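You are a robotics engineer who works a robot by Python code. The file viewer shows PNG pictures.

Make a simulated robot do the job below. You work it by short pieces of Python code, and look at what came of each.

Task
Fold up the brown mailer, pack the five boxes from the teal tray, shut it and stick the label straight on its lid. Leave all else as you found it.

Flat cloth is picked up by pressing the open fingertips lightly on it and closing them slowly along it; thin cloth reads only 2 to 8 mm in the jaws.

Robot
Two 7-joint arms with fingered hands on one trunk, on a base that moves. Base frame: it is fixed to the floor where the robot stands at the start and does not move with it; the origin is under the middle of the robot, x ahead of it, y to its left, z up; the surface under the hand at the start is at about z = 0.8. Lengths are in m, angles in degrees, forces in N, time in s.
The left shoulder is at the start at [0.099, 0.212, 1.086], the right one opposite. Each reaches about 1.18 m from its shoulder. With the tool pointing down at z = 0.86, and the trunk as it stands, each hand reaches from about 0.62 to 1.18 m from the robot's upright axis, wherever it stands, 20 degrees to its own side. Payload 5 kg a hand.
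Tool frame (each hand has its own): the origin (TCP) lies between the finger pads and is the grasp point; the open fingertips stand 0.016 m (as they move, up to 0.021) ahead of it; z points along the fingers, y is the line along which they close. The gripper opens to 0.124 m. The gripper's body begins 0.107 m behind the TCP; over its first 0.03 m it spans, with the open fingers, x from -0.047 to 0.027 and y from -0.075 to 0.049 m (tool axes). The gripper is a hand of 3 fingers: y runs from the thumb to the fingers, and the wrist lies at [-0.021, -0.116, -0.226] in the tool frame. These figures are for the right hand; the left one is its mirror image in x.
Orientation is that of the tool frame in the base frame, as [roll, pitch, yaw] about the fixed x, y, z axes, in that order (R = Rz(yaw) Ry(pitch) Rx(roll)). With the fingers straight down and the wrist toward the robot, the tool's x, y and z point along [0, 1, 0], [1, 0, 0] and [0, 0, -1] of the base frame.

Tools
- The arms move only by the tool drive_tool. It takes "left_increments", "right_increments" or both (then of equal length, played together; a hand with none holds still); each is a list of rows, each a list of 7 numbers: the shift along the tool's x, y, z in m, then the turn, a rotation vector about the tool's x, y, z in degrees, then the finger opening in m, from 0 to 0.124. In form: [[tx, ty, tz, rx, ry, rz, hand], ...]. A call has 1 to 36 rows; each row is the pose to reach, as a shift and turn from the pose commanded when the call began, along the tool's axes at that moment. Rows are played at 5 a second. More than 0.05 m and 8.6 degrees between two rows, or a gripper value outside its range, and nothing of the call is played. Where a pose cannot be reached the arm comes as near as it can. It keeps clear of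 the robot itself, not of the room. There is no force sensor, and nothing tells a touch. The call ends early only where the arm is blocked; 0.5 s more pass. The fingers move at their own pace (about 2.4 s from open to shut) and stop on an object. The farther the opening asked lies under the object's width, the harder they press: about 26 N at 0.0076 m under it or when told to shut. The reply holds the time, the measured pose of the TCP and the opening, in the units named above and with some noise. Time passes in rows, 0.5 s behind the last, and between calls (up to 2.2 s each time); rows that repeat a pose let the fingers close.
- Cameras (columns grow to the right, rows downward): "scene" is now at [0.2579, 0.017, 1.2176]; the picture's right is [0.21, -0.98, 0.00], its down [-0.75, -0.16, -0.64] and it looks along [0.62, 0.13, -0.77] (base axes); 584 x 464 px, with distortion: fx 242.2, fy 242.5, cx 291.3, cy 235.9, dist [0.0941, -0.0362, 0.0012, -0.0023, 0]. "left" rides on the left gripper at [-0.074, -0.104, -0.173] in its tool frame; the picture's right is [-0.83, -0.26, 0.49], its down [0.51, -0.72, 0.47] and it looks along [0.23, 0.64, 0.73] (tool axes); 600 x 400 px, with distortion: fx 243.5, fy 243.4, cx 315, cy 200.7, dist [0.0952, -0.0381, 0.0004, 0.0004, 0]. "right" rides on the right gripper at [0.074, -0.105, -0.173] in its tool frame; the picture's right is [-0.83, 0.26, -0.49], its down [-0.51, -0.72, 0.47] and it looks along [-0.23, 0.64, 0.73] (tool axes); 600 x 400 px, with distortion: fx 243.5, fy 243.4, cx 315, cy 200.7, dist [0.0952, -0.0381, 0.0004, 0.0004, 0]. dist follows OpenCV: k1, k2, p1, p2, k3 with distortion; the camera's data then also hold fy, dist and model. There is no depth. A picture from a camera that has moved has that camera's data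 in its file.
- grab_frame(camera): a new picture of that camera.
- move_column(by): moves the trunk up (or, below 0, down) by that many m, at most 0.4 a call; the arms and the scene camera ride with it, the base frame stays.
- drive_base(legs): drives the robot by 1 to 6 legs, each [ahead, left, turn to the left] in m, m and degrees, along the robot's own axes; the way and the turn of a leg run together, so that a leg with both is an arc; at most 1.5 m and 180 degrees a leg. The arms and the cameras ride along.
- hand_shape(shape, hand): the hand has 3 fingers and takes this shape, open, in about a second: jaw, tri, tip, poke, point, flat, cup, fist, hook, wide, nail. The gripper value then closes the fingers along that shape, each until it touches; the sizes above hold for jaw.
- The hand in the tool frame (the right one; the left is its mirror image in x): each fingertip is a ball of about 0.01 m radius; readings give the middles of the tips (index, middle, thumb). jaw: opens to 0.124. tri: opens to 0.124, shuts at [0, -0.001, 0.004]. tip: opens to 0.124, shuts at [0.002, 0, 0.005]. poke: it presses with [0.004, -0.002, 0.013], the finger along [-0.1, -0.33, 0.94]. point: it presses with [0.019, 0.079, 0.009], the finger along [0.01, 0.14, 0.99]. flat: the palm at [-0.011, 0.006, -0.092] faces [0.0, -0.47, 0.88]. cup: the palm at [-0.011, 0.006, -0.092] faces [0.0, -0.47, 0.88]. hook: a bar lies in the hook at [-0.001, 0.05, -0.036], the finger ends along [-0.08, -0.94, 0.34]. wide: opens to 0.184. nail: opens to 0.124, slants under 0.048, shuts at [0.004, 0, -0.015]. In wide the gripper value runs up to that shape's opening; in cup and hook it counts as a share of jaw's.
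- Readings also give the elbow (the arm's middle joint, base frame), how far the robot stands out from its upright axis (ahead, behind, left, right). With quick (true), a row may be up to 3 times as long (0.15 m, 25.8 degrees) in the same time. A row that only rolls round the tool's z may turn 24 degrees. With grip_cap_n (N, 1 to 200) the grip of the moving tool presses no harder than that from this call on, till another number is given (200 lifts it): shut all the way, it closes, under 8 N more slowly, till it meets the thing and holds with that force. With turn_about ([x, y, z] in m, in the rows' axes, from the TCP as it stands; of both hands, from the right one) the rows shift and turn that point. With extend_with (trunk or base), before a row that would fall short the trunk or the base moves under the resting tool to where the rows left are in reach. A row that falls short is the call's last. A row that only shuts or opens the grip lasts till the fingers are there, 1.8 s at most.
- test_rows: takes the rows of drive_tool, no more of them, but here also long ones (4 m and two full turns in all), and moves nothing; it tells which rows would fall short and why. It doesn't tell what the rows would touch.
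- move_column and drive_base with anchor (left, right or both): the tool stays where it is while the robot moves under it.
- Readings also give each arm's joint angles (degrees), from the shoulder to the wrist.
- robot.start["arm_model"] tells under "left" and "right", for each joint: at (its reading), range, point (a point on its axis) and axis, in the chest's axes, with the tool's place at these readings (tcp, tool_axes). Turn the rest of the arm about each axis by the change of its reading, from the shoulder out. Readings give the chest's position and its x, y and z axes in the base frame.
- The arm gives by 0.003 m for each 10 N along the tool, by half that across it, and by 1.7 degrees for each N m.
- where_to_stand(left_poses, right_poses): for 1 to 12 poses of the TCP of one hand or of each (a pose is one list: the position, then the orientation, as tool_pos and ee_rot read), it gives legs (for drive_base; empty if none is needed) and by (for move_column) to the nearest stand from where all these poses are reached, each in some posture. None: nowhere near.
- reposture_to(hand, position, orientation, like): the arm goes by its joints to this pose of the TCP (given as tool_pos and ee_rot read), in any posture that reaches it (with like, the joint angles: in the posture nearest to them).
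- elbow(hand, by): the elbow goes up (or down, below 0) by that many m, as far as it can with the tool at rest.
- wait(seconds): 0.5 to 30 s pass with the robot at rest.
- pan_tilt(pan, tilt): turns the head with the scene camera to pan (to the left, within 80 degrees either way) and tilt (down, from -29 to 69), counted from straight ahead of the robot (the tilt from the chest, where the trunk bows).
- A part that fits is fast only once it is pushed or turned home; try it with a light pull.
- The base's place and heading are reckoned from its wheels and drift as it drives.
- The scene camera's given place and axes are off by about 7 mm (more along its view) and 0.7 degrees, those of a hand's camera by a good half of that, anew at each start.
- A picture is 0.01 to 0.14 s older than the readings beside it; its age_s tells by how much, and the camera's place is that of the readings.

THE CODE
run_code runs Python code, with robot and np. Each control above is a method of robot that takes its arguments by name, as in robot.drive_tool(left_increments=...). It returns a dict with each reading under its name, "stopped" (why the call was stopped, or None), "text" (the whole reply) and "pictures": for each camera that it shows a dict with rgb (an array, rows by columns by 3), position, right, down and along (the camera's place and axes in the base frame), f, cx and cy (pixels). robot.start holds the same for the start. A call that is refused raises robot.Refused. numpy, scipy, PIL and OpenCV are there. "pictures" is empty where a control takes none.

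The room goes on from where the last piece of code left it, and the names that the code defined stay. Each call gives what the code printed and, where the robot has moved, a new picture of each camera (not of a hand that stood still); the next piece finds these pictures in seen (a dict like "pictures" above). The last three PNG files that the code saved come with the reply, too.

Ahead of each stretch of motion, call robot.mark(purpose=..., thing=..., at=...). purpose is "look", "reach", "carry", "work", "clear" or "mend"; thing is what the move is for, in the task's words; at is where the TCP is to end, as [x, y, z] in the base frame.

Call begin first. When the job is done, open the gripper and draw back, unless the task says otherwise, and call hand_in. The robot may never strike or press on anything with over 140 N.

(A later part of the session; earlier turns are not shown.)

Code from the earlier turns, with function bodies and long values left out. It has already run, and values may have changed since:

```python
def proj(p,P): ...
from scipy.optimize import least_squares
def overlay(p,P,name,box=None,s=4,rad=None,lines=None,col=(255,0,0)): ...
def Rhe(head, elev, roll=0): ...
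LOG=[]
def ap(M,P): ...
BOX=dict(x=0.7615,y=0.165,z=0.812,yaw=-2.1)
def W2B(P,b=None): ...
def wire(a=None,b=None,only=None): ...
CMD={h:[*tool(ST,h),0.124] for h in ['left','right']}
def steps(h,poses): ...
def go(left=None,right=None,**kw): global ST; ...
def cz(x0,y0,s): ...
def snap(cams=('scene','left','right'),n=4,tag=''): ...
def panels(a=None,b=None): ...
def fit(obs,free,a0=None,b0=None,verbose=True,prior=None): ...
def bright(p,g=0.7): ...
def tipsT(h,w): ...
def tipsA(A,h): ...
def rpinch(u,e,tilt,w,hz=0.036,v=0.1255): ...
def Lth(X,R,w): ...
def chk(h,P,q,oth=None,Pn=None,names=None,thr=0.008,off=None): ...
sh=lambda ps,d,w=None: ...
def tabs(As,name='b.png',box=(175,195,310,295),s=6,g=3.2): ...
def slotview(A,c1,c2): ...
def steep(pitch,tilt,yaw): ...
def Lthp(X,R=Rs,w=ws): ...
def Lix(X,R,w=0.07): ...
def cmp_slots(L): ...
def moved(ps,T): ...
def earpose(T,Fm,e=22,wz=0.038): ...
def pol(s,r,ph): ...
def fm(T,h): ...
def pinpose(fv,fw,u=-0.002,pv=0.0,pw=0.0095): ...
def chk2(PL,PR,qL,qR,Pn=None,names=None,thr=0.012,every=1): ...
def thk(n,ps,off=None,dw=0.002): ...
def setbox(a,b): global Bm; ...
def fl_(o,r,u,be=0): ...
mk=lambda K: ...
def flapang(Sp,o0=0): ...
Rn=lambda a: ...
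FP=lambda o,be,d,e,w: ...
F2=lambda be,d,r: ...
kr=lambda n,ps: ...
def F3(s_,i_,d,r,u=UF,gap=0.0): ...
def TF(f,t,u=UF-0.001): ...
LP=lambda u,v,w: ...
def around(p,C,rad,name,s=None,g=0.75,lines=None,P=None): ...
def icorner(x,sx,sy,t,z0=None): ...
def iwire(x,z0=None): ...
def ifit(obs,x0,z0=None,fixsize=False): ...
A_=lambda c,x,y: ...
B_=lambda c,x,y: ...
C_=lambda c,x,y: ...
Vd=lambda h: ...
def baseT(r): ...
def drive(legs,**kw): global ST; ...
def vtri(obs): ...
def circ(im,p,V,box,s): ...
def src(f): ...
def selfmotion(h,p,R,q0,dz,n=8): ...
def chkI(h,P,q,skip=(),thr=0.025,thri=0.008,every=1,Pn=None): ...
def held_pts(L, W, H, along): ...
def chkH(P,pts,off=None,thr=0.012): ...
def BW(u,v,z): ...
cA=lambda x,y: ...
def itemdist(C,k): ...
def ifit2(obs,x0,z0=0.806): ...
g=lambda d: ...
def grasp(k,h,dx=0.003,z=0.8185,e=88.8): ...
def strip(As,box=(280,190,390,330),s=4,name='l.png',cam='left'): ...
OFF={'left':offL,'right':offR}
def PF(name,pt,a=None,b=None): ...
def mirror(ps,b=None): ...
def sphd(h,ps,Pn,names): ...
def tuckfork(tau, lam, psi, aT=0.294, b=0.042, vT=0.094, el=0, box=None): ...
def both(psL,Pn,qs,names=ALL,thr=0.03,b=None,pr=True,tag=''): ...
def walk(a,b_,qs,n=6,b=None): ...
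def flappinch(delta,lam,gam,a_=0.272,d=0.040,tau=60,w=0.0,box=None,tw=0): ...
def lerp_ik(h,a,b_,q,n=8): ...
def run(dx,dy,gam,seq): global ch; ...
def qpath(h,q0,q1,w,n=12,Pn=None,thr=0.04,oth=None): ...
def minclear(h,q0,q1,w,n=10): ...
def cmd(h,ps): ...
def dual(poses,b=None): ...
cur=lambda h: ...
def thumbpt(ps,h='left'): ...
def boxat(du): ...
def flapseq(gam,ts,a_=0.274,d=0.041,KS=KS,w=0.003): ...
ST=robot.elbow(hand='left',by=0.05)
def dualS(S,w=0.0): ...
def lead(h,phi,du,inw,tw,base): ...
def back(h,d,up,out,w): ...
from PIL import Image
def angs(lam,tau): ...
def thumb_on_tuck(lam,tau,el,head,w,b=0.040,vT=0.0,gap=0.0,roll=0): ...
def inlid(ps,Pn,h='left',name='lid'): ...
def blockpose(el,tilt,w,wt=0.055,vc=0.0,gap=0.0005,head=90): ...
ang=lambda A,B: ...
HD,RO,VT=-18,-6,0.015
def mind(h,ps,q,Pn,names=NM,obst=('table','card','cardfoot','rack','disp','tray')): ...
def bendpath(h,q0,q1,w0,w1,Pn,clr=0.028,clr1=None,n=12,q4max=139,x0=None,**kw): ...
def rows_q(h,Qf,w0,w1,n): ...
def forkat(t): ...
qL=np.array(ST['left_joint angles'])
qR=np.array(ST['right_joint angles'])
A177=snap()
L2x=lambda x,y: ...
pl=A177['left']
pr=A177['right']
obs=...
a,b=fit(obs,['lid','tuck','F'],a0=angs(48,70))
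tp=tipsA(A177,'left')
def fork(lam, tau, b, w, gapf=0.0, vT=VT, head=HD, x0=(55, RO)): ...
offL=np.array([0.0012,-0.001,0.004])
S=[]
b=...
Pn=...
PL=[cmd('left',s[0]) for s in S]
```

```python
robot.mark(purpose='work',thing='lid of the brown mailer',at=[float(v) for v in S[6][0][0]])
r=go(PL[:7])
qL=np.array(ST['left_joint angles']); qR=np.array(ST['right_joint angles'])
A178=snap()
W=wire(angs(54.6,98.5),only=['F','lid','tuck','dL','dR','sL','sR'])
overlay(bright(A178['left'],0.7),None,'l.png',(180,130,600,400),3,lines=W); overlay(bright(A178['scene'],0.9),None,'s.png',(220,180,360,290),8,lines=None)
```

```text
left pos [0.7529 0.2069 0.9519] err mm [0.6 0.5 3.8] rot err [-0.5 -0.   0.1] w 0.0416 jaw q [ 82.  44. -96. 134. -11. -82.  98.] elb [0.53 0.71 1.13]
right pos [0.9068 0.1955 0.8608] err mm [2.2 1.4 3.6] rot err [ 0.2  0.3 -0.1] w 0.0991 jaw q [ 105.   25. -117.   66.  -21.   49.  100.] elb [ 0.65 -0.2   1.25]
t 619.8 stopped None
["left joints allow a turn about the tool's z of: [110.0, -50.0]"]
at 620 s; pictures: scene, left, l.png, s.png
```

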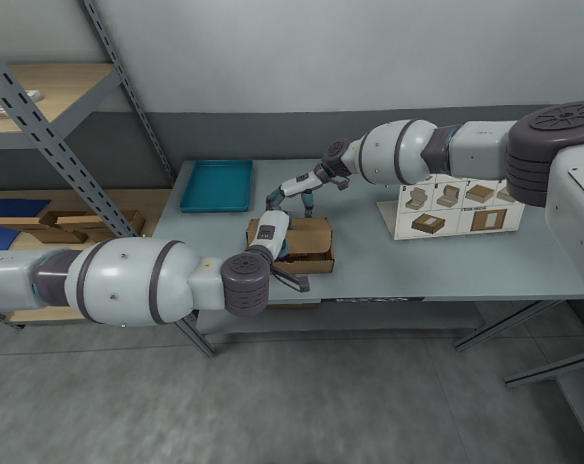

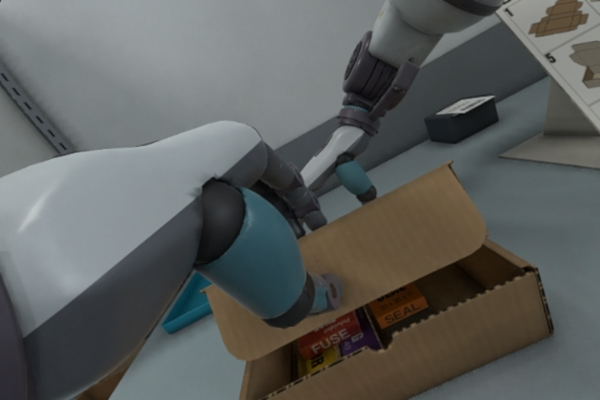

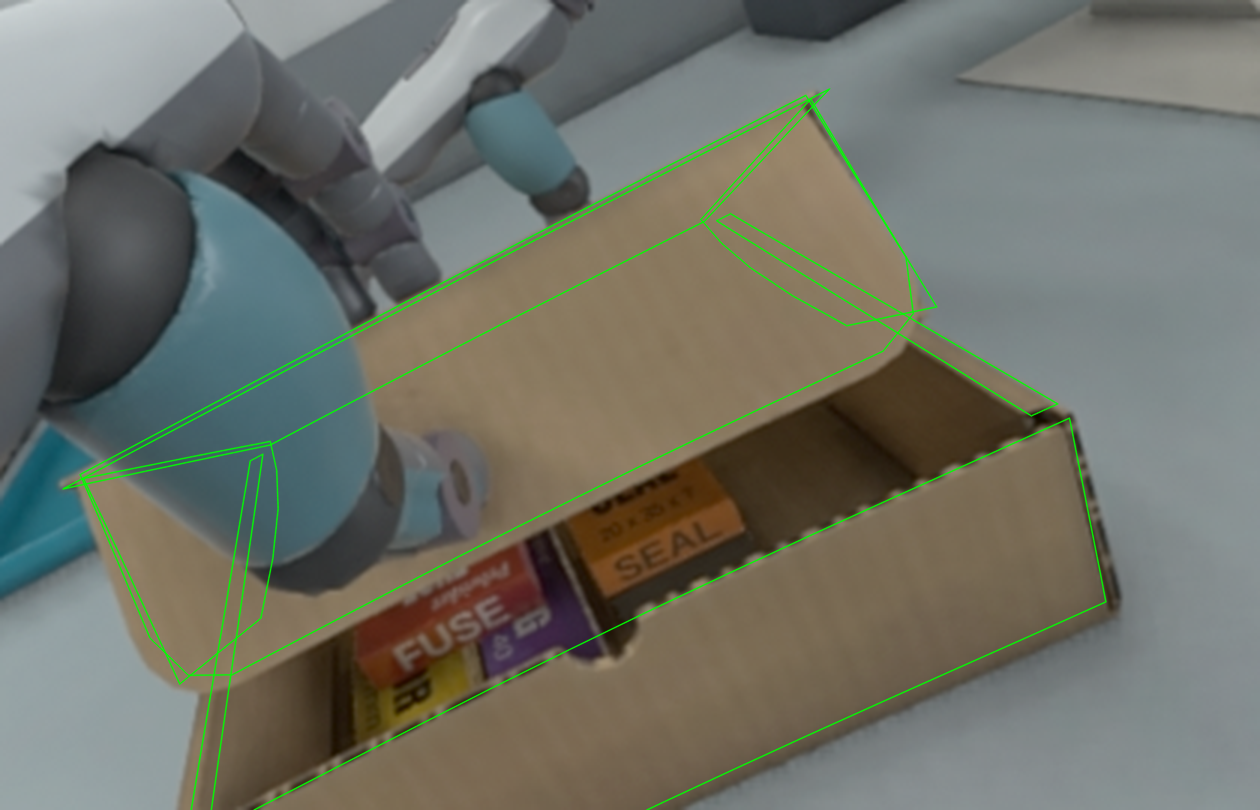

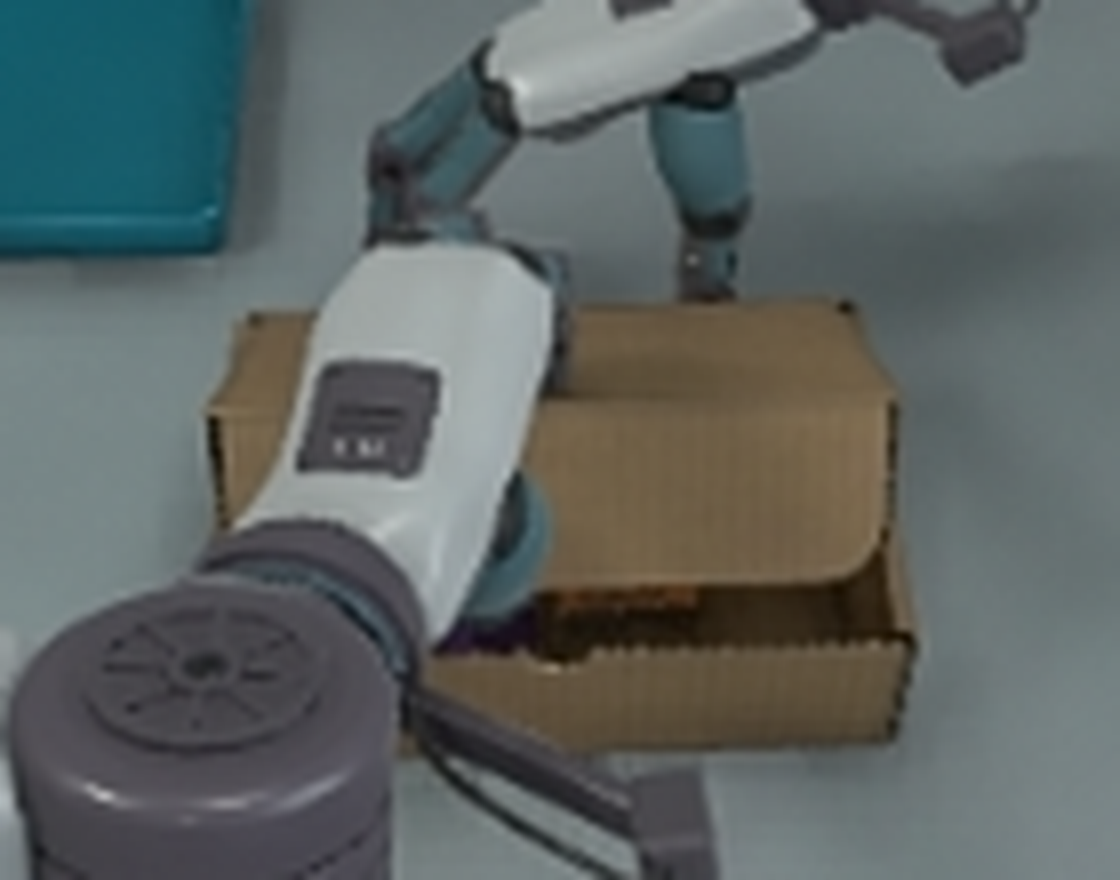

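```python
z=cz(180,130,3); zs=cz(220,180,8); pl=A178['left']; psn=A178['scene']
tipL=((0.381,-0.09,-0.0027),(0.381,0.09,-0.0027)); FT=((-0.155,-0.12,-0.0027),(-0.155,0.12,-0.0027))
obs=[(pl,'lid',(0.315,-0.118,-0.0027),z(815,93)),(pl,'lid',(0.315,0.118,-0.0027),z(60,483)),
(pl,'tuck',tipL,z(850,383)),(pl,'tuck',tipL,z(600,505)),(pl,'tuck',tipL,z(280,668)),
(pl,'tuck',((0.32,-0.113,-0.0027),(0.36,-0.112,-0.0027)),z(895,235)),(pl,'tuck',((0.32,0.113,-0.0027),(0.36,0.112,-0.0027)),z(122,610)),
(pl,'F',FT,z(1000,457)),(pl,'F',FT,z(400,748)),
(psn,'tuck',tipL,zs(700,587)),(psn,'F',FT,zs(700,655)),(psn,'lid',((0.315,-0.1,-0.0027),(0.315,0.1,-0.0027)),zs(700,398))]
a,b=fit(obs,['lid','tuck','F','x','y'],a0=angs(54.6,95))
Pn=panels(a,b); tp=tipsA(A178,'left')
for n in ('lid','tuck'):
    M=Pn[n][0]; print(n,((tp-M[:3,3])@M[:3,:3]).round(4).tolist())
print(W2B(tp).round(4)); print(W2B(tipsT('left',S[6][0][2])@S[6][0][1].T+S[6][0][0]).round(4))
```

```text
{'lid': (np.float64(57.2), np.float64(0.3)), 'tuck': (np.float64(90.0), np.float64(2.9)), 'F': (np.float64(83.8), np.float64(1.3)), 'x': (np.float64(0.8097), np.float64(1.5)), 'y': (np.float64(0.1953), np.float64(0.5))}
res [0.3 1.2 0.  0.6 0.5 0.1 0.6 0.6 0.6 0.1 0.1 0.2]
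lid [[0.3003, 0.0023, -0.0102], [0.2953, 0.0262, -0.0116], [0.3252, 0.0139, 0.0426]]
tuck [[0.3062, 0.0023, 0.0133], [0.3048, 0.0262, 0.0183], [0.359, 0.0139, -0.0116]]
[[-0.0282  0.0041  0.1606]
 [-0.0233  0.028   0.1589]
 [-0.0785  0.0157  0.1309]]
[[-0.0245  0.0018  0.1625]
 [-0.0208  0.0258  0.1598]
 [-0.0775  0.015   0.1295]]
at 620 s; pictures: none, as the robot has not moved
```

```python
BOX['x']+=0.0025; BOX['y']+=0.001
S2=[]
for k in [(56.4,98,.045,.043,0),(57.8,101.5,.0425,.0395,0),(59.5,104,.042,.0395,0),(61.3,105,.0415,.0395,0),(63.2,105,.041,.0395,0),(65,105,.0405,.0395,0)]:
    ps,Pn,x,l=fork(*k); S2.append((ps,Pn)); print(k,x.round(1),l[:2,0].round(4),W2B(ap(Pn['tuck'][0],np.array([0.381,0,-0.0027]))).round(4))
PL=[cmd('left',s[0]) for s in S2]; print(steps('left',PL))
robot.mark(purpose='work',thing='lid of the brown mailer',at=[float(v) for v in S2[-1][0][0]])
r=go(PL)
qL=np.array(ST['left_joint angles']); qR=np.array(ST['right_joint angles'])
A179=snap()
W=wire(angs(65,105),only=['F','lid','tuck','dL','dR','sL','sR'])
overlay(bright(A179['left'],0.7),None,'l.png',(180,110,600,400),3,lines=None); overlay(bright(A179['scene'],0.9),None,'s.png',(220,180,360,290),8,lines=None)
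```

```text
(56.4, 98, 0.045, 0.043, 0) [ 56.4 -10.6] [0.2961 0.2913] [-0.0794  0.      0.1014]
(57.8, 101.5, 0.0425, 0.0395, 0) [ 52.7 -10. ] [0.2975 0.2923] [-0.0764  0.      0.0958]
(59.5, 104, 0.042, 0.0395, 0) [52.  -9.6] [0.2948 0.2895] [-0.0743  0.      0.0901]
(61.3, 105, 0.0415, 0.0395, 0) [51.3 -9.1] [0.2932 0.2878] [-0.0737  0.      0.0848]
(63.2, 105, 0.041, 0.0395, 0) [50.6 -8.6] [0.2924 0.2869] [-0.074   0.      0.0796]
(65, 105, 0.0405, 0.0395, 0) [49.9 -8.1] [0.2916 0.286 ] [-0.0742  0.      0.0746]
(np.float64(0.00510023296504987), np.float64(3.7836981658471154))
left pos [0.7486 0.2061 0.9277] err mm [ 0.7 -0.7  5.2] rot err [-0.5  0.   0.2] w 0.0398 jaw q [  78.   45. -100.  131.  -28.  -79.  101.] elb [0.51 0.71 1.11]
right pos [0.9068 0.1956 0.8604] err mm [2.2 1.5 3.2] rot err [ 0.2  0.3 -0.2] w 0.0974 jaw q [ 105.   25. -117.   66.  -21.   49.  100.] elb [ 0.65 -0.19  1.26]
t 621.4 stopped None
["left joints allow a turn about the tool's z of: [110.0, -130.0]"]
at 621 s; pictures: scene, left, l.png, s.png
```

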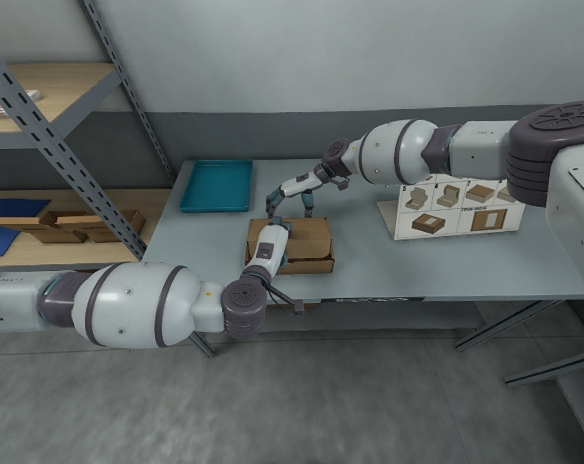

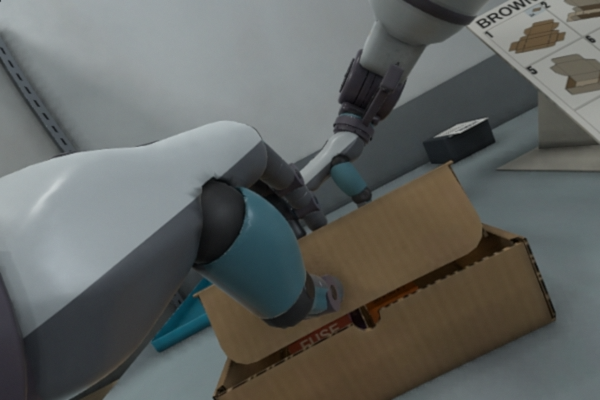

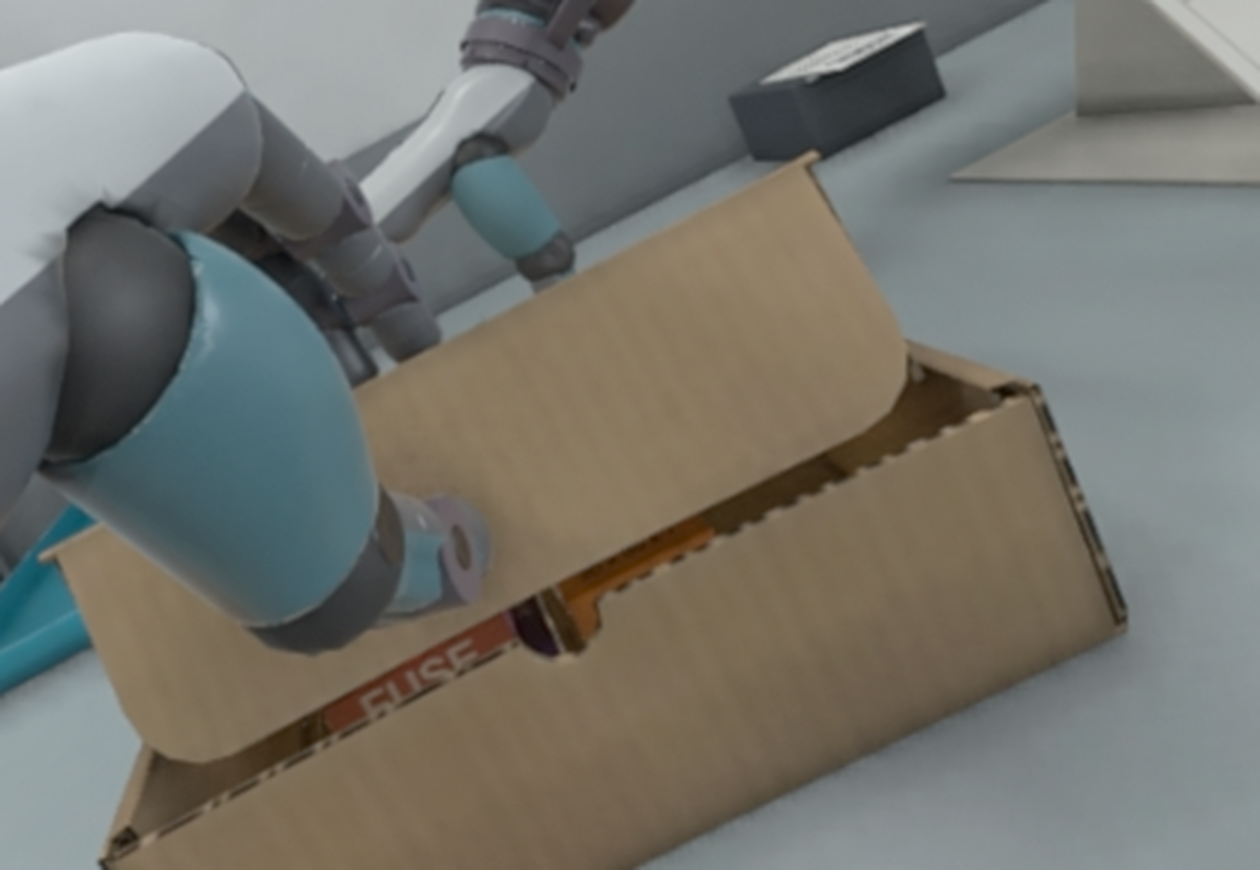

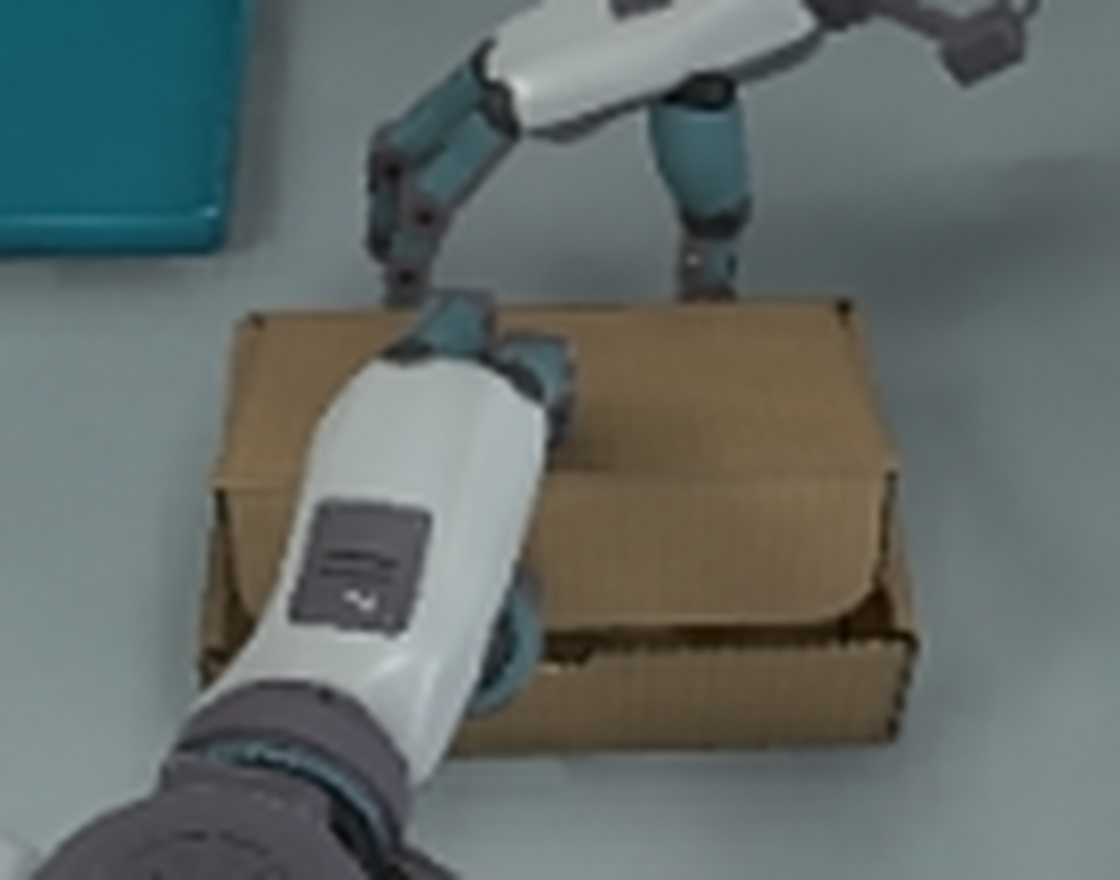

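```python
z=cz(180,110,3); zs=cz(220,180,8); pl=A179['left']; psn=A179['scene']
obs=[(pl,'lid',(0.315,-0.118,-0.0027),z(812,153)),(pl,'lid',(0.315,0.118,-0.0027),z(42,554)),
(pl,'tuck',tipL,z(830,449)),(pl,'tuck',tipL,z(620,556)),(pl,'tuck',tipL,z(280,735)),
(pl,'tuck',((0.32,-0.113,-0.0027),(0.36,-0.112,-0.0027)),z(880,288)),(pl,'tuck',((0.32,0.113,-0.0027),(0.36,0.112,-0.0027)),z(112,688)),
(pl,'F',FT,z(950,435)),(pl,'F',FT,z(400,715)),(pl,'F',(-0.0818,-0.129,-0.0027),z(1122,632)),(pl,'F',((-0.0818,-0.12,-0.0027),(-0.0818,0.12,-0.0027)),z(700,836)),
(psn,'tuck',tipL,zs(700,623)),(psn,'F',FT,zs(700,654)),(psn,'lid',((0.315,-0.1,-0.0027),(0.315,0.1,-0.0027)),zs(700,472))]
a,b=fit(obs,['lid','tuck','F','x','y','yaw'],a0=angs(65,103))
Pn=panels(a,b); tp=tipsA(A179,'left')
for n in ('lid','tuck'):
    M=Pn[n][0]; print(n,((tp-M[:3,3])@M[:3,:3]).round(4).tolist())
print('tip',W2B(ap(Pn['tuck'][0],np.array([0.381,0,-0.0027])),b).round(4),'F top in',W2B(ap(Pn['F'][0],np.array([-0.155,0,0])),b).round(4))
print(W2B(tp,b).round(4))
```

```text
{'lid': (np.float64(66.0), np.float64(0.3)), 'tuck': (np.float64(97.5), np.float64(2.1)), 'F': (np.float64(85.7), np.float64(1.4)), 'x': (np.float64(0.8078), np.float64(0.9)), 'y': (np.float64(0.196), np.float64(0.7)), 'yaw': (np.float64(0.6518), np.float64(0.5))}
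res [2.3 1.8 0.5 0.9 1.7 0.1 0.5 1.2 1.2 1.6 1.8 1.  0.2 0. ]
lid [[0.293, 0.0005, -0.0118], [0.288, 0.0244, -0.0117], [0.3182, 0.0144, 0.0428]]
tuck [[0.3076, 0.0005, 0.0218], [0.3083, 0.0244, 0.0268], [0.3584, 0.0144, -0.0103]]
tip [-0.0825 -0.      0.0781] F top in [-0.0859  0.      0.0717]
[[-0.0366  0.0005  0.1404]
 [-0.0321  0.0244  0.1381]
 [-0.0828  0.0144  0.1019]]
at 621 s; pictures: none, as the robot has not moved
```

```python
S3=[]
for k in [(66,107.5,.0405,.0395,0),(67.7,108,.0405,.0395,0),(69.5,107.5,.0405,.0395,0),(71.2,106.5,.0405,.0395,0)]:
    ps,Pn,x,l=fork(*k); S3.append((ps,Pn)); print(k,x.round(1),l[:2,0].round(4),W2B(ap(Pn['tuck'][0],np.array([0.381,0,-0.0027]))).round(4),W2B(thumbpt(ps)).round(4))
PL=[cmd('left',s[0]) for s in S3]; print(steps('left',PL))
chk2(PL,None,qL,qR,Pn=[s[1] for s in S3],thr=0.012)
robot.mark(purpose='work',thing='tuck of the brown mailer',at=[float(v) for v in S3[-1][0][0]])
r=go(PL)
qL=np.array(ST['left_joint angles']); qR=np.array(ST['right_joint angles'])
A180=snap()
overlay(bright(A180['left'],0.7),None,'l.png',(180,110,600,400),3,lines=None); overlay(bright(A180['scene'],0.9),None,'s.png',(220,180,360,290),8,lines=None)
```

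```text
(66, 107.5, 0.0405, 0.0395, 0) [48.9 -7.8] [0.2898 0.2841] [-0.0714  0.      0.0714] [-0.0786  0.015   0.0979]
(67.7, 108, 0.0405, 0.0395, 0) [47.3 -7.3] [0.2895 0.2836] [-0.0707 -0.      0.0668] [-0.079  0.015  0.093]
(69.5, 107.5, 0.0405, 0.0395, 0) [45.5 -6.7] [0.29   0.2839] [-0.0711  0.      0.062 ] [-0.0799  0.015   0.088 ]
(71.2, 106.5, 0.0405, 0.0395, 0) [43.8 -6.1] [0.2909 0.2846] [-0.0719  0.      0.0574] [-0.081   0.015   0.0833]
(np.float64(0.004702709019283931), np.float64(1.8809414848787789))
0 L [  77   45 -101  131  -29  -78  102] 0.0 {'in-lid': 0, 'mi-lid': 0, 'th-tuck': 0} R [ 105   25 -117   67  -21   49  100] 0.0 {'in-B': -1, 'in-lid': 0, 'th-B': -2, 'th-lid': -2}
1 L [  77   45 -101  130  -33  -78  103] 0.0 {'in-lid': 0, 'mi-lid': 0, 'th-F': 11, 'th-tuck': 0} R [ 105   25 -117   67  -21   49  100] 0.0 {'in-B': -1, 'in-lid': 0, 'th-B': -2, 'th-lid': -2}
2 L [  76   45 -102  129  -36  -78  103] 0.0 {'in-lid': 0, 'mi-lid': 0, 'th-F': 6, 'th-tuck': 0} R [ 105   25 -117   67  -21   49  100] 0.0 {'in-B': -1, 'in-lid': 0, 'th-B': -2, 'th-lid': -2}
3 L [  75   45 -103  129  -39  -78  104] 0.0 {'in-lid': 0, 'mi-lid': 0, 'th-F': 1, 'th-tuck': 0} R [ 105   25 -117   67  -21   49  100] 0.0 {'in-B': -1, 'in-lid': 0, 'th-B': -2, 'th-lid': -2}
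left pos [0.7448 0.2072 0.9104] err mm [0.7 0.8 4. ] rot err [-0.1 -0.1  0.2] w 0.0381 jaw q [  75.   45. -103.  128.  -39.  -78.  105.] elb [0.5  0.71 1.09]
right pos [0.9071 0.1957 0.8607] err mm [2.5 1.6 3.5] rot err [ 0.2  0.3 -0.2] w 0.0946 jaw q [ 105.   25. -117.   67.  -21.   49.  100.] elb [ 0.65 -0.19  1.26]
t 622.7 stopped None
["left joints allow a turn about the tool's z of: [120.0, -150.0]"]
at 623 s; pictures: scene, left, l.png, s.png
```

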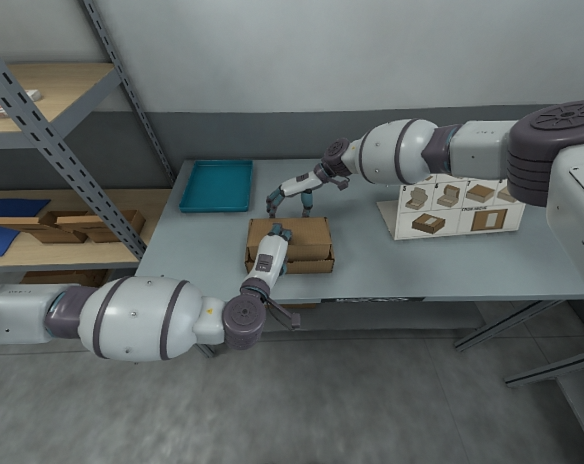

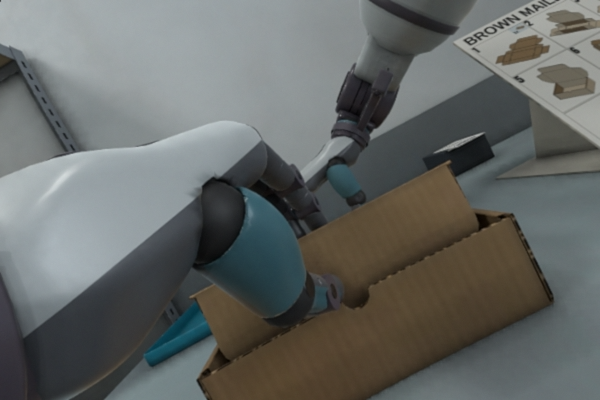

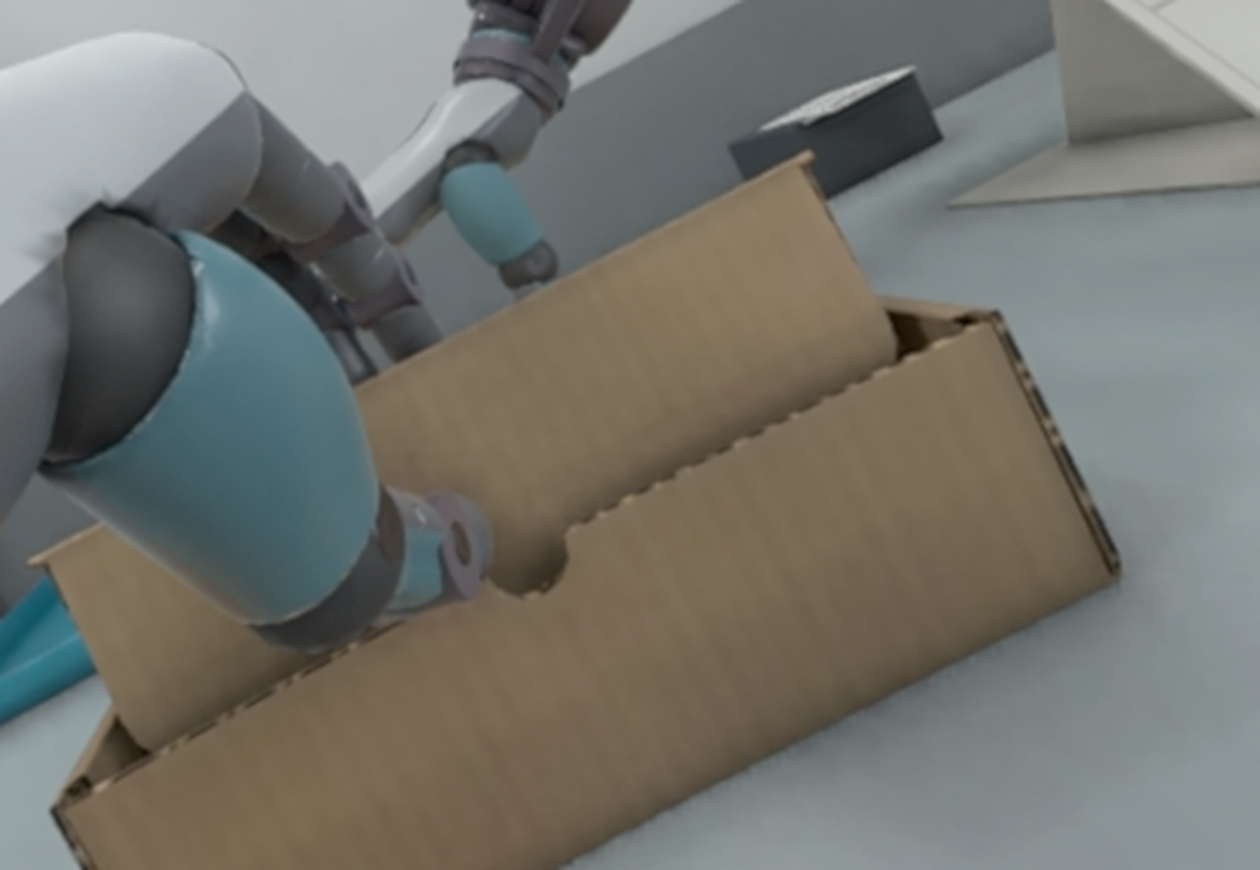

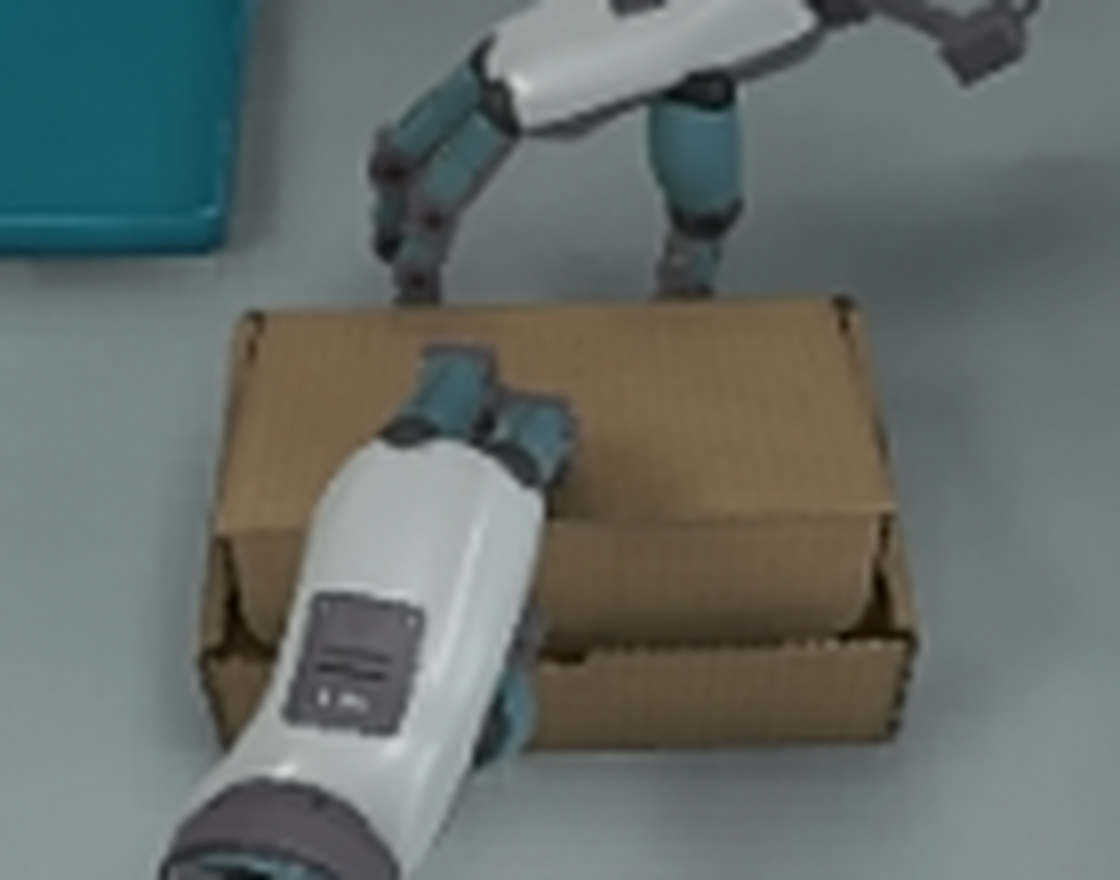

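```python
def onlid(lam,el,w,a_=0.288,vM=0.0135,gap=0.0,head=HD):
    Pn=panels(angs(lam,94)); ML=Pn['lid'][0]; c=ap(ML,np.array([a_,vM,-0.0127-gap]))
    def pose(ro):
        R=Rhe(head+BOX['yaw'],el,ro); return [c-R@tipsT('left',w)[:2].mean(0),R,w]
    s=least_squares(lambda x:np.diff(inlid(pose(x[0]),Pn)[:2,2])*1e3,[-5.]); return pose(s.x[0]),Pn
print(inlid(cur('left'),S3[-1][1]).round(4))
S4=[onlid(*k) for k in [(71.3,48,.0395,.2872),(71.5,53,.043,.2865),(72.2,58,.0465,.2857),(74,61,.05,.285),(77,62,.05,.2845),(80.5,62,.05,.284),(84,61,.05,.2838),(87,60,.05,.2836),(89.2,59,.05,.2835),(90.3,58.5,.05,.2835),(90.7,58.5,.05,.2835)]]
PL=[cmd('left',s[0]) for s in S4]; print(steps('left',PL))
chk2(PL,None,qL,qR,Pn=[s[1] for s in S4],thr=0.02)
print(W2B(ap(S4[-1][1]['lid'][0],np.array([[0.155,0,-0.0027],[0.315,0,-0.0027]]))))
```

```text
[[ 0.2909 -0.     -0.0127]
 [ 0.2846  0.0236 -0.0127]
 [ 0.3145  0.015   0.0407]]
(np.float64(0.008517910906722317), np.float64(5.006735077275924))
0 L [  77   45 -102  130  -33  -77  102] 0.0 {'in-lid': 0, 'in-tuck': 16, 'mi-lid': 0, 'th-F': 3, 'th-tuck': -6} R [ 105   25 -117   67  -21   49  100] 0.0 {'in-B': -1, 'in-lid': 0, 'th-B': -2, 'th-lid': -2}
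1 L [  79   45 -101  131  -25  -77  100] 0.0 {'in-lid': 0, 'in-tuck': 17, 'mi-lid': 0, 'th-F': 4, 'th-tuck': -1} R [ 105   25 -117   67  -21   49  100] 0.0 {'in-B': -1, 'in-lid': 0, 'th-B': -2, 'th-lid': -2}
2 L [  80   45 -100  132  -17  -78   97] 0.0 {'in-lid': 0, 'in-tuck': 18, 'mi-lid': 0, 'th-F': 7, 'th-tuck': 5} R [ 105   25 -117   67  -21   49  100] 0.0 {'in-B': -1, 'in-lid': 0, 'th-B': -2, 'th-lid': -2}
3 L [  81   45 -100  132  -13  -78   96] 0.0 {'in-lid': 0, 'in-tuck': 18, 'mi-lid': 0, 'th-F': 7, 'th-tuck': 11} R [ 105   25 -117   67  -21   49  100] 0.0 {'in-B': -1, 'in-lid': 0, 'th-B': -2, 'th-lid': -2}
4 L [  82   45 -100  132  -12  -77   95] 0.0 {'in-lid': 0, 'in-tuck': 19, 'mi-lid': 0, 'th-F': 6, 'th-tuck': 13} R [ 105   25 -117   67  -21   49  100] 0.0 {'in-B': -1, 'in-lid': 0, 'th-B': -2, 'th-lid': -2}
5 L [  81   45 -101  132  -13  -75   95] 0.0 {'in-lid': 0, 'in-tuck': 19, 'mi-lid': 0, 'th-F': 5, 'th-tuck': 15} R [ 105   25 -117   67  -21   49  100] 0.0 {'in-B': -1, 'in-lid': 0, 'th-B': -2, 'th-lid': -2}
6 L [  81   45 -102  131  -16  -74   95] 0.0 {'in-lid': 0, 'in-tuck': 19, 'mi-lid': 0, 'th-F': 6, 'th-tuck': 16} R [ 105   25 -117   67  -21   49  100] 0.0 {'in-B': -1, 'in-lid': 0, 'th-B': -2, 'th-lid': -2}
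7 L [  80   46 -103  130  -18  -72   95] 0.0 {'in-lid': 0, 'in-tuck': 19, 'mi-lid': 0, 'th-F': 6, 'th-tuck': 16} R [ 105   25 -117   67  -21   49  100] 0.0 {'in-B': -1, 'in-lid': 0, 'th-B': -2, 'th-lid': -2}
8 L [  80   46 -104  130  -20  -71   95] 0.0 {'in-lid': 0, 'in-tuck': 19, 'mi-lid': 0, 'th-F': 6, 'th-tuck': 16} R [ 105   25 -117   67  -21   49  100] 0.0 {'in-B': -1, 'in-lid': 0, 'th-B': -2, 'th-lid': -2}
9 L [  80   46 -104  129  -22  -70   95] 0.0 {'in-lid': 0, 'in-tuck': 19, 'mi-lid': 0, 'th-F': 6, 'th-tuck': 17} R [ 105   25 -117   67  -21   49  100] 0.0 {'in-B': -1, 'in-lid': 0, 'th-B': -2, 'th-lid': -2}
10 L [  80   46 -104  129  -22  -70   95] 0.0 {'in-lid': 0, 'in-tuck': 19, 'mi-lid': 0, 'th-F': 6, 'th-tuck': 17} R [ 105   25 -117   67  -21   49  100] 0.0 {'in-B': -1, 'in-lid': 0, 'th-B': -2, 'th-lid': -2}
[[ 0.0835  0.      0.0731]
 [-0.0764  0.      0.0711]]
at 623 s; pictures: none, as the robot has not moved
```

```python
S4=[onlid(*k) for k in [(71.3,48,.0395,.2872),(71.5,53,.043,.2865),(72.2,58,.0475,.2857),(74,61,.052,.285),(77,62,.056,.2845),(80.5,62,.06,.284),(84,61,.06,.2838),(87,60,.06,.2836),(89.2,59,.06,.2835),(90.3,58.5,.06,.2835),(90.7,58.5,.06,.2835)]]
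PL=[cmd('left',s[0]) for s in S4]; print(steps('left',PL))
robot.mark(purpose='work',thing='lid of the brown mailer',at=[float(v) for v in S4[-1][0][0]])
r=go(PL)
qL=np.array(ST['left_joint angles']); qR=np.array(ST['right_joint angles'])
A181=snap()
print(W2B(tipsA(A181,'left')).round(4))
overlay(bright(A181['left'],0.7),None,'l.png',(180,110,600,400),3,lines=None); overlay(bright(A181['scene'],0.9),None,'s.png',(220,180,360,290),8,lines=None); overlay(bright(A181['right'],0.7),None,'r.png',None,2,lines=None)
```

```text
(np.float64(0.009404606855715291), np.float64(5.006735077275924))
left pos [0.728  0.2153 0.8687] err mm [ 1.7 -0.2  5.1] rot err [-0.2 -0.3  0.1] w 0.0614 jaw q [  79.   46. -104.  130.  -23.  -70.   96.] elb [0.5  0.73 1.12]
right pos [0.9069 0.1955 0.8604] err mm [2.3 1.4 3.2] rot err [ 0.2  0.3 -0.1] w 0.1019 jaw q [ 105.   25. -117.   67.  -21.   49.  100.] elb [ 0.65 -0.19  1.26]
t 625.5 stopped None
["left joints allow a turn about the tool's z of: [100.0, -140.0]"]
[[-0.0487  0.0009  0.0844]
 [-0.0397  0.025   0.0852]
 [-0.112   0.0319  0.0425]]
at 625 s; pictures: scene, right, left, l.png, s.png, r.png
```

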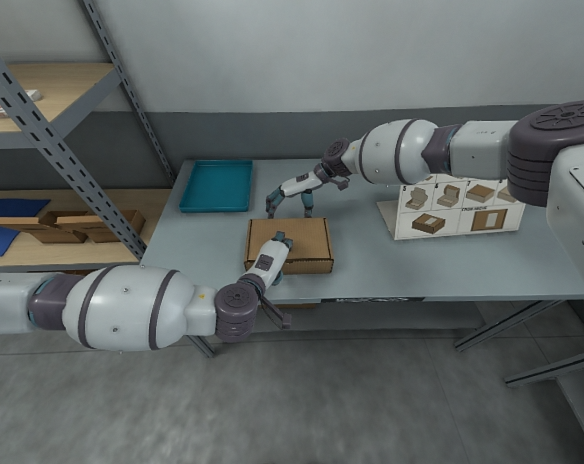

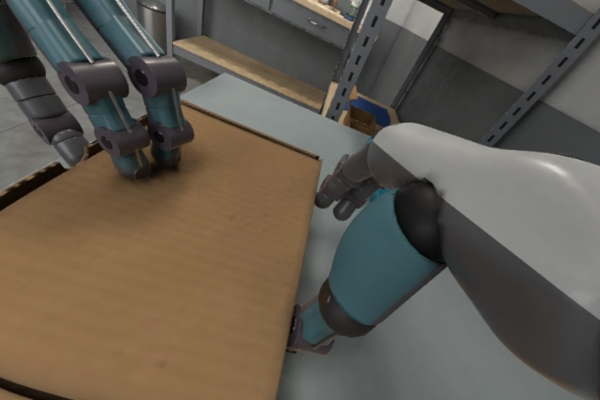

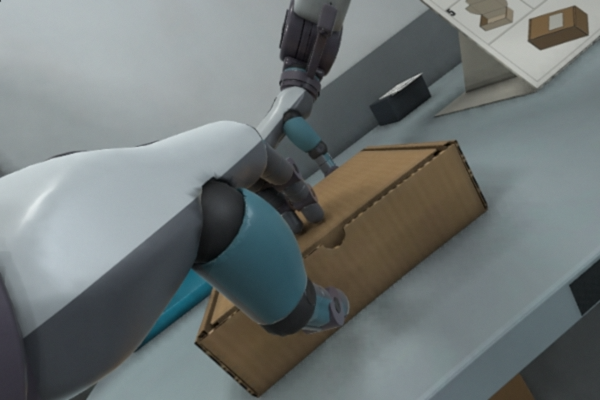

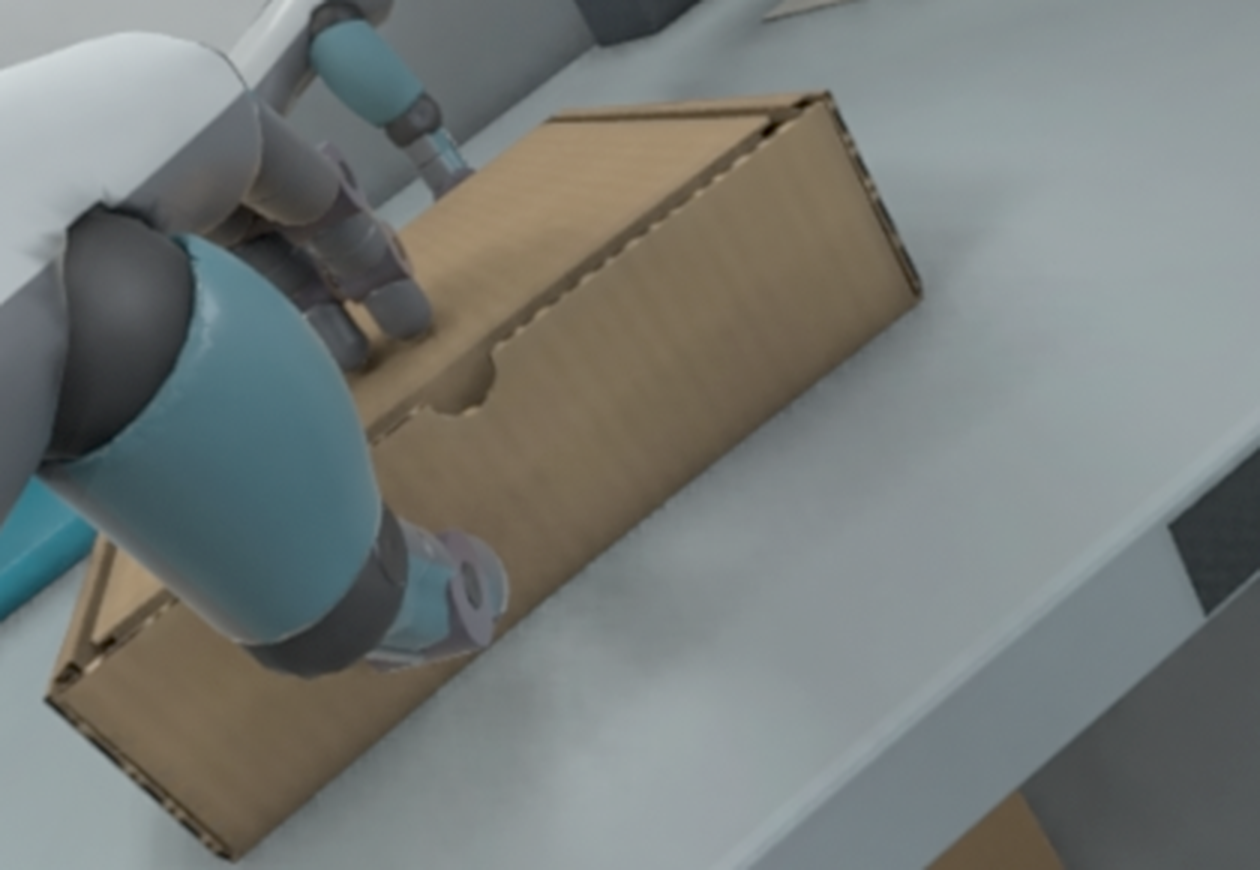

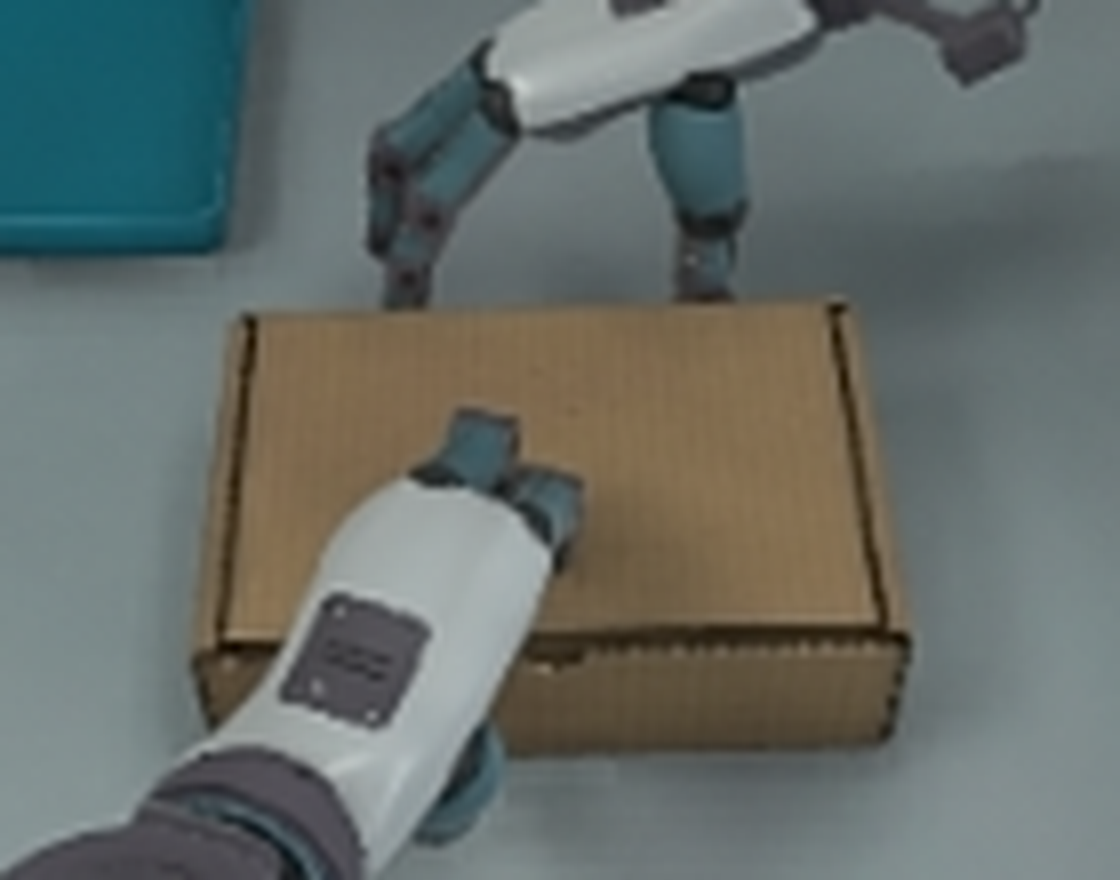

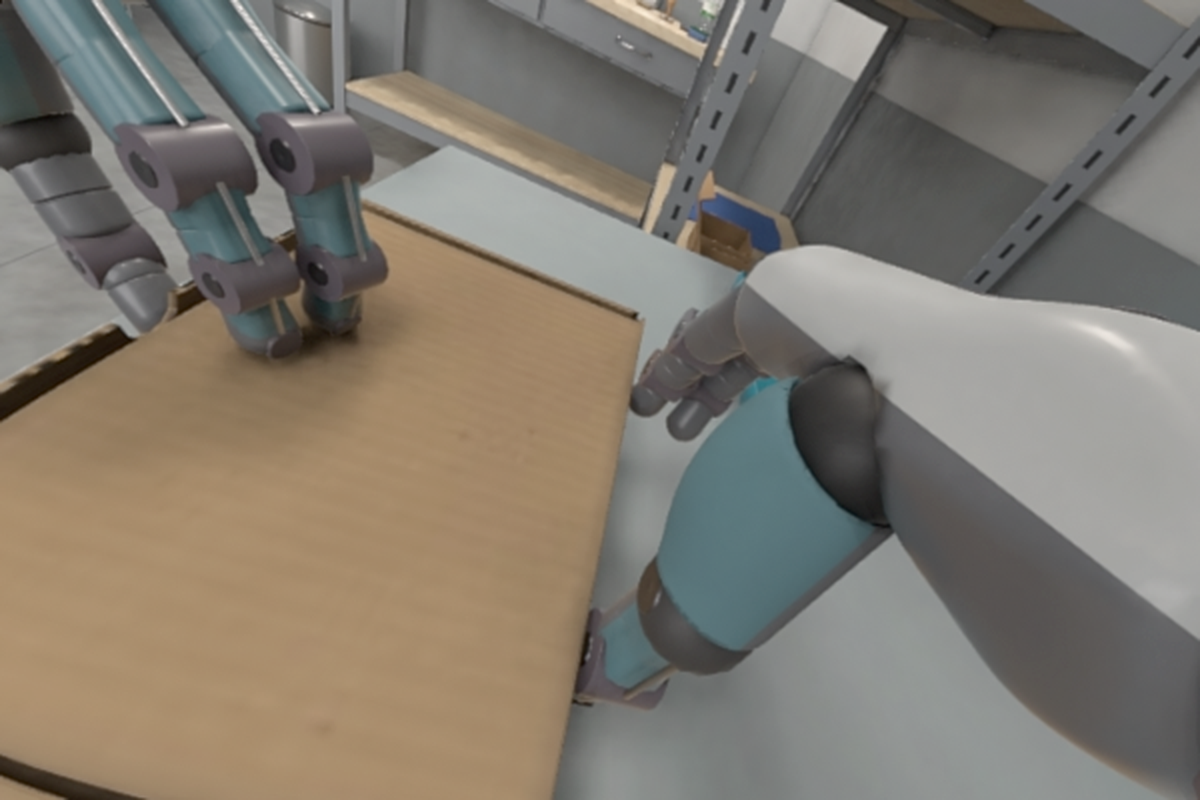

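```python
def crop(p,C,r,s,g=0.8):
    uv=proj(p,C)[0]; H,W=p['rgb'].shape[:2]; x,y=int(uv[0]),int(uv[1])
    box=(max(0,x-r),max(0,y-int(r*.75)),min(W,x+r),min(H,y+int(r*.75)))
    return overlay(bright(p,g),None,None,box,s),box
C=np.array([1.23,-0.215,0.87])
cands=[]
for i,A in enumerate(LOG):
    for c in ('scene','left','right'):
        if c in A:
            p=A[c]; uv=proj(p,C)[0]; d=np.linalg.norm(C-p['position']); H,W=p['rgb'].shape[:2]
            if 25<uv[0]<W-25 and 20<uv[1]<H-20: cands.append((round(d,3),i,c,uv.round().tolist(),np.round(p['position'],2).tolist()))
cands.sort(); print(len(LOG)); 
for c in cands[:25]: print(c)
A182=snap(('scene',),n=8)
im,box=crop(A182['scene'],C,30,18); Image.fromarray(im).save('s.png'); print(box)
overlay(bright(A182['scene'],1.0),None,'c.png',(390,160,540,245),9)
```

```text
186
(np.float64(0.538), 31, 'right', [486.0, 28.0], [0.7, -0.18, 0.97])
(np.float64(0.599), 42, 'right', [561.0, 26.0], [0.67, -0.01, 0.96])
(np.float64(0.599), 43, 'right', [561.0, 26.0], [0.67, -0.01, 0.96])
(np.float64(0.599), 44, 'right', [562.0, 25.0], [0.67, -0.01, 0.96])
(np.float64(0.599), 45, 'right', [562.0, 25.0], [0.67, -0.01, 0.96])
(np.float64(0.6), 40, 'right', [563.0, 26.0], [0.67, -0.01, 0.96])
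(np.float64(0.6), 41, 'right', [562.0, 25.0], [0.67, -0.01, 0.96])
(np.float64(0.611), 47, 'right', [558.0, 43.0], [0.66, -0.01, 0.96])
(np.float64(0.618), 46, 'right', [555.0, 40.0], [0.65, -0.01, 0.96])
(np.float64(0.622), 35, 'right', [474.0, 48.0], [0.66, 0.01, 0.96])
(np.float64(0.622), 37, 'right', [474.0, 47.0], [0.66, 0.01, 0.96])
(np.float64(0.622), 38, 'right', [474.0, 47.0], [0.66, 0.01, 0.96])
(np.float64(0.623), 32, 'right', [471.0, 50.0], [0.65, 0.0, 0.97])
(np.float64(0.623), 33, 'right', [473.0, 48.0], [0.66, 0.01, 0.96])
(np.float64(0.623), 34, 'right', [473.0, 48.0], [0.66, 0.01, 0.96])
(np.float64(0.623), 36, 'right', [472.0, 48.0], [0.66, 0.01, 0.97])
(np.float64(0.623), 39, 'right', [474.0, 46.0], [0.66, 0.01, 0.96])
(np.float64(0.623), 48, 'right', [552.0, 47.0], [0.65, -0.01, 0.95])
(np.float64(0.623), 49, 'right', [552.0, 47.0], [0.65, -0.01, 0.95])
(np.float64(0.623), 50, 'right', [552.0, 49.0], [0.65, -0.01, 0.95])
(np.float64(0.63), 51, 'right', [535.0, 77.0], [0.63, -0.03, 0.94])
(np.float64(0.633), 66, 'right', [534.0, 76.0], [0.63, -0.03, 0.95])
(np.float64(0.634), 67, 'right', [531.0, 73.0], [0.63, -0.03, 0.95])
(np.float64(0.634), 69, 'right', [531.0, 74.0], [0.63, -0.03, 0.95])
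(np.float64(0.635), 68, 'right', [534.0, 74.0], [0.63, -0.03, 0.95])
(357, 136, 417, 180)
at 625 s; pictures: s.png, c.png
```

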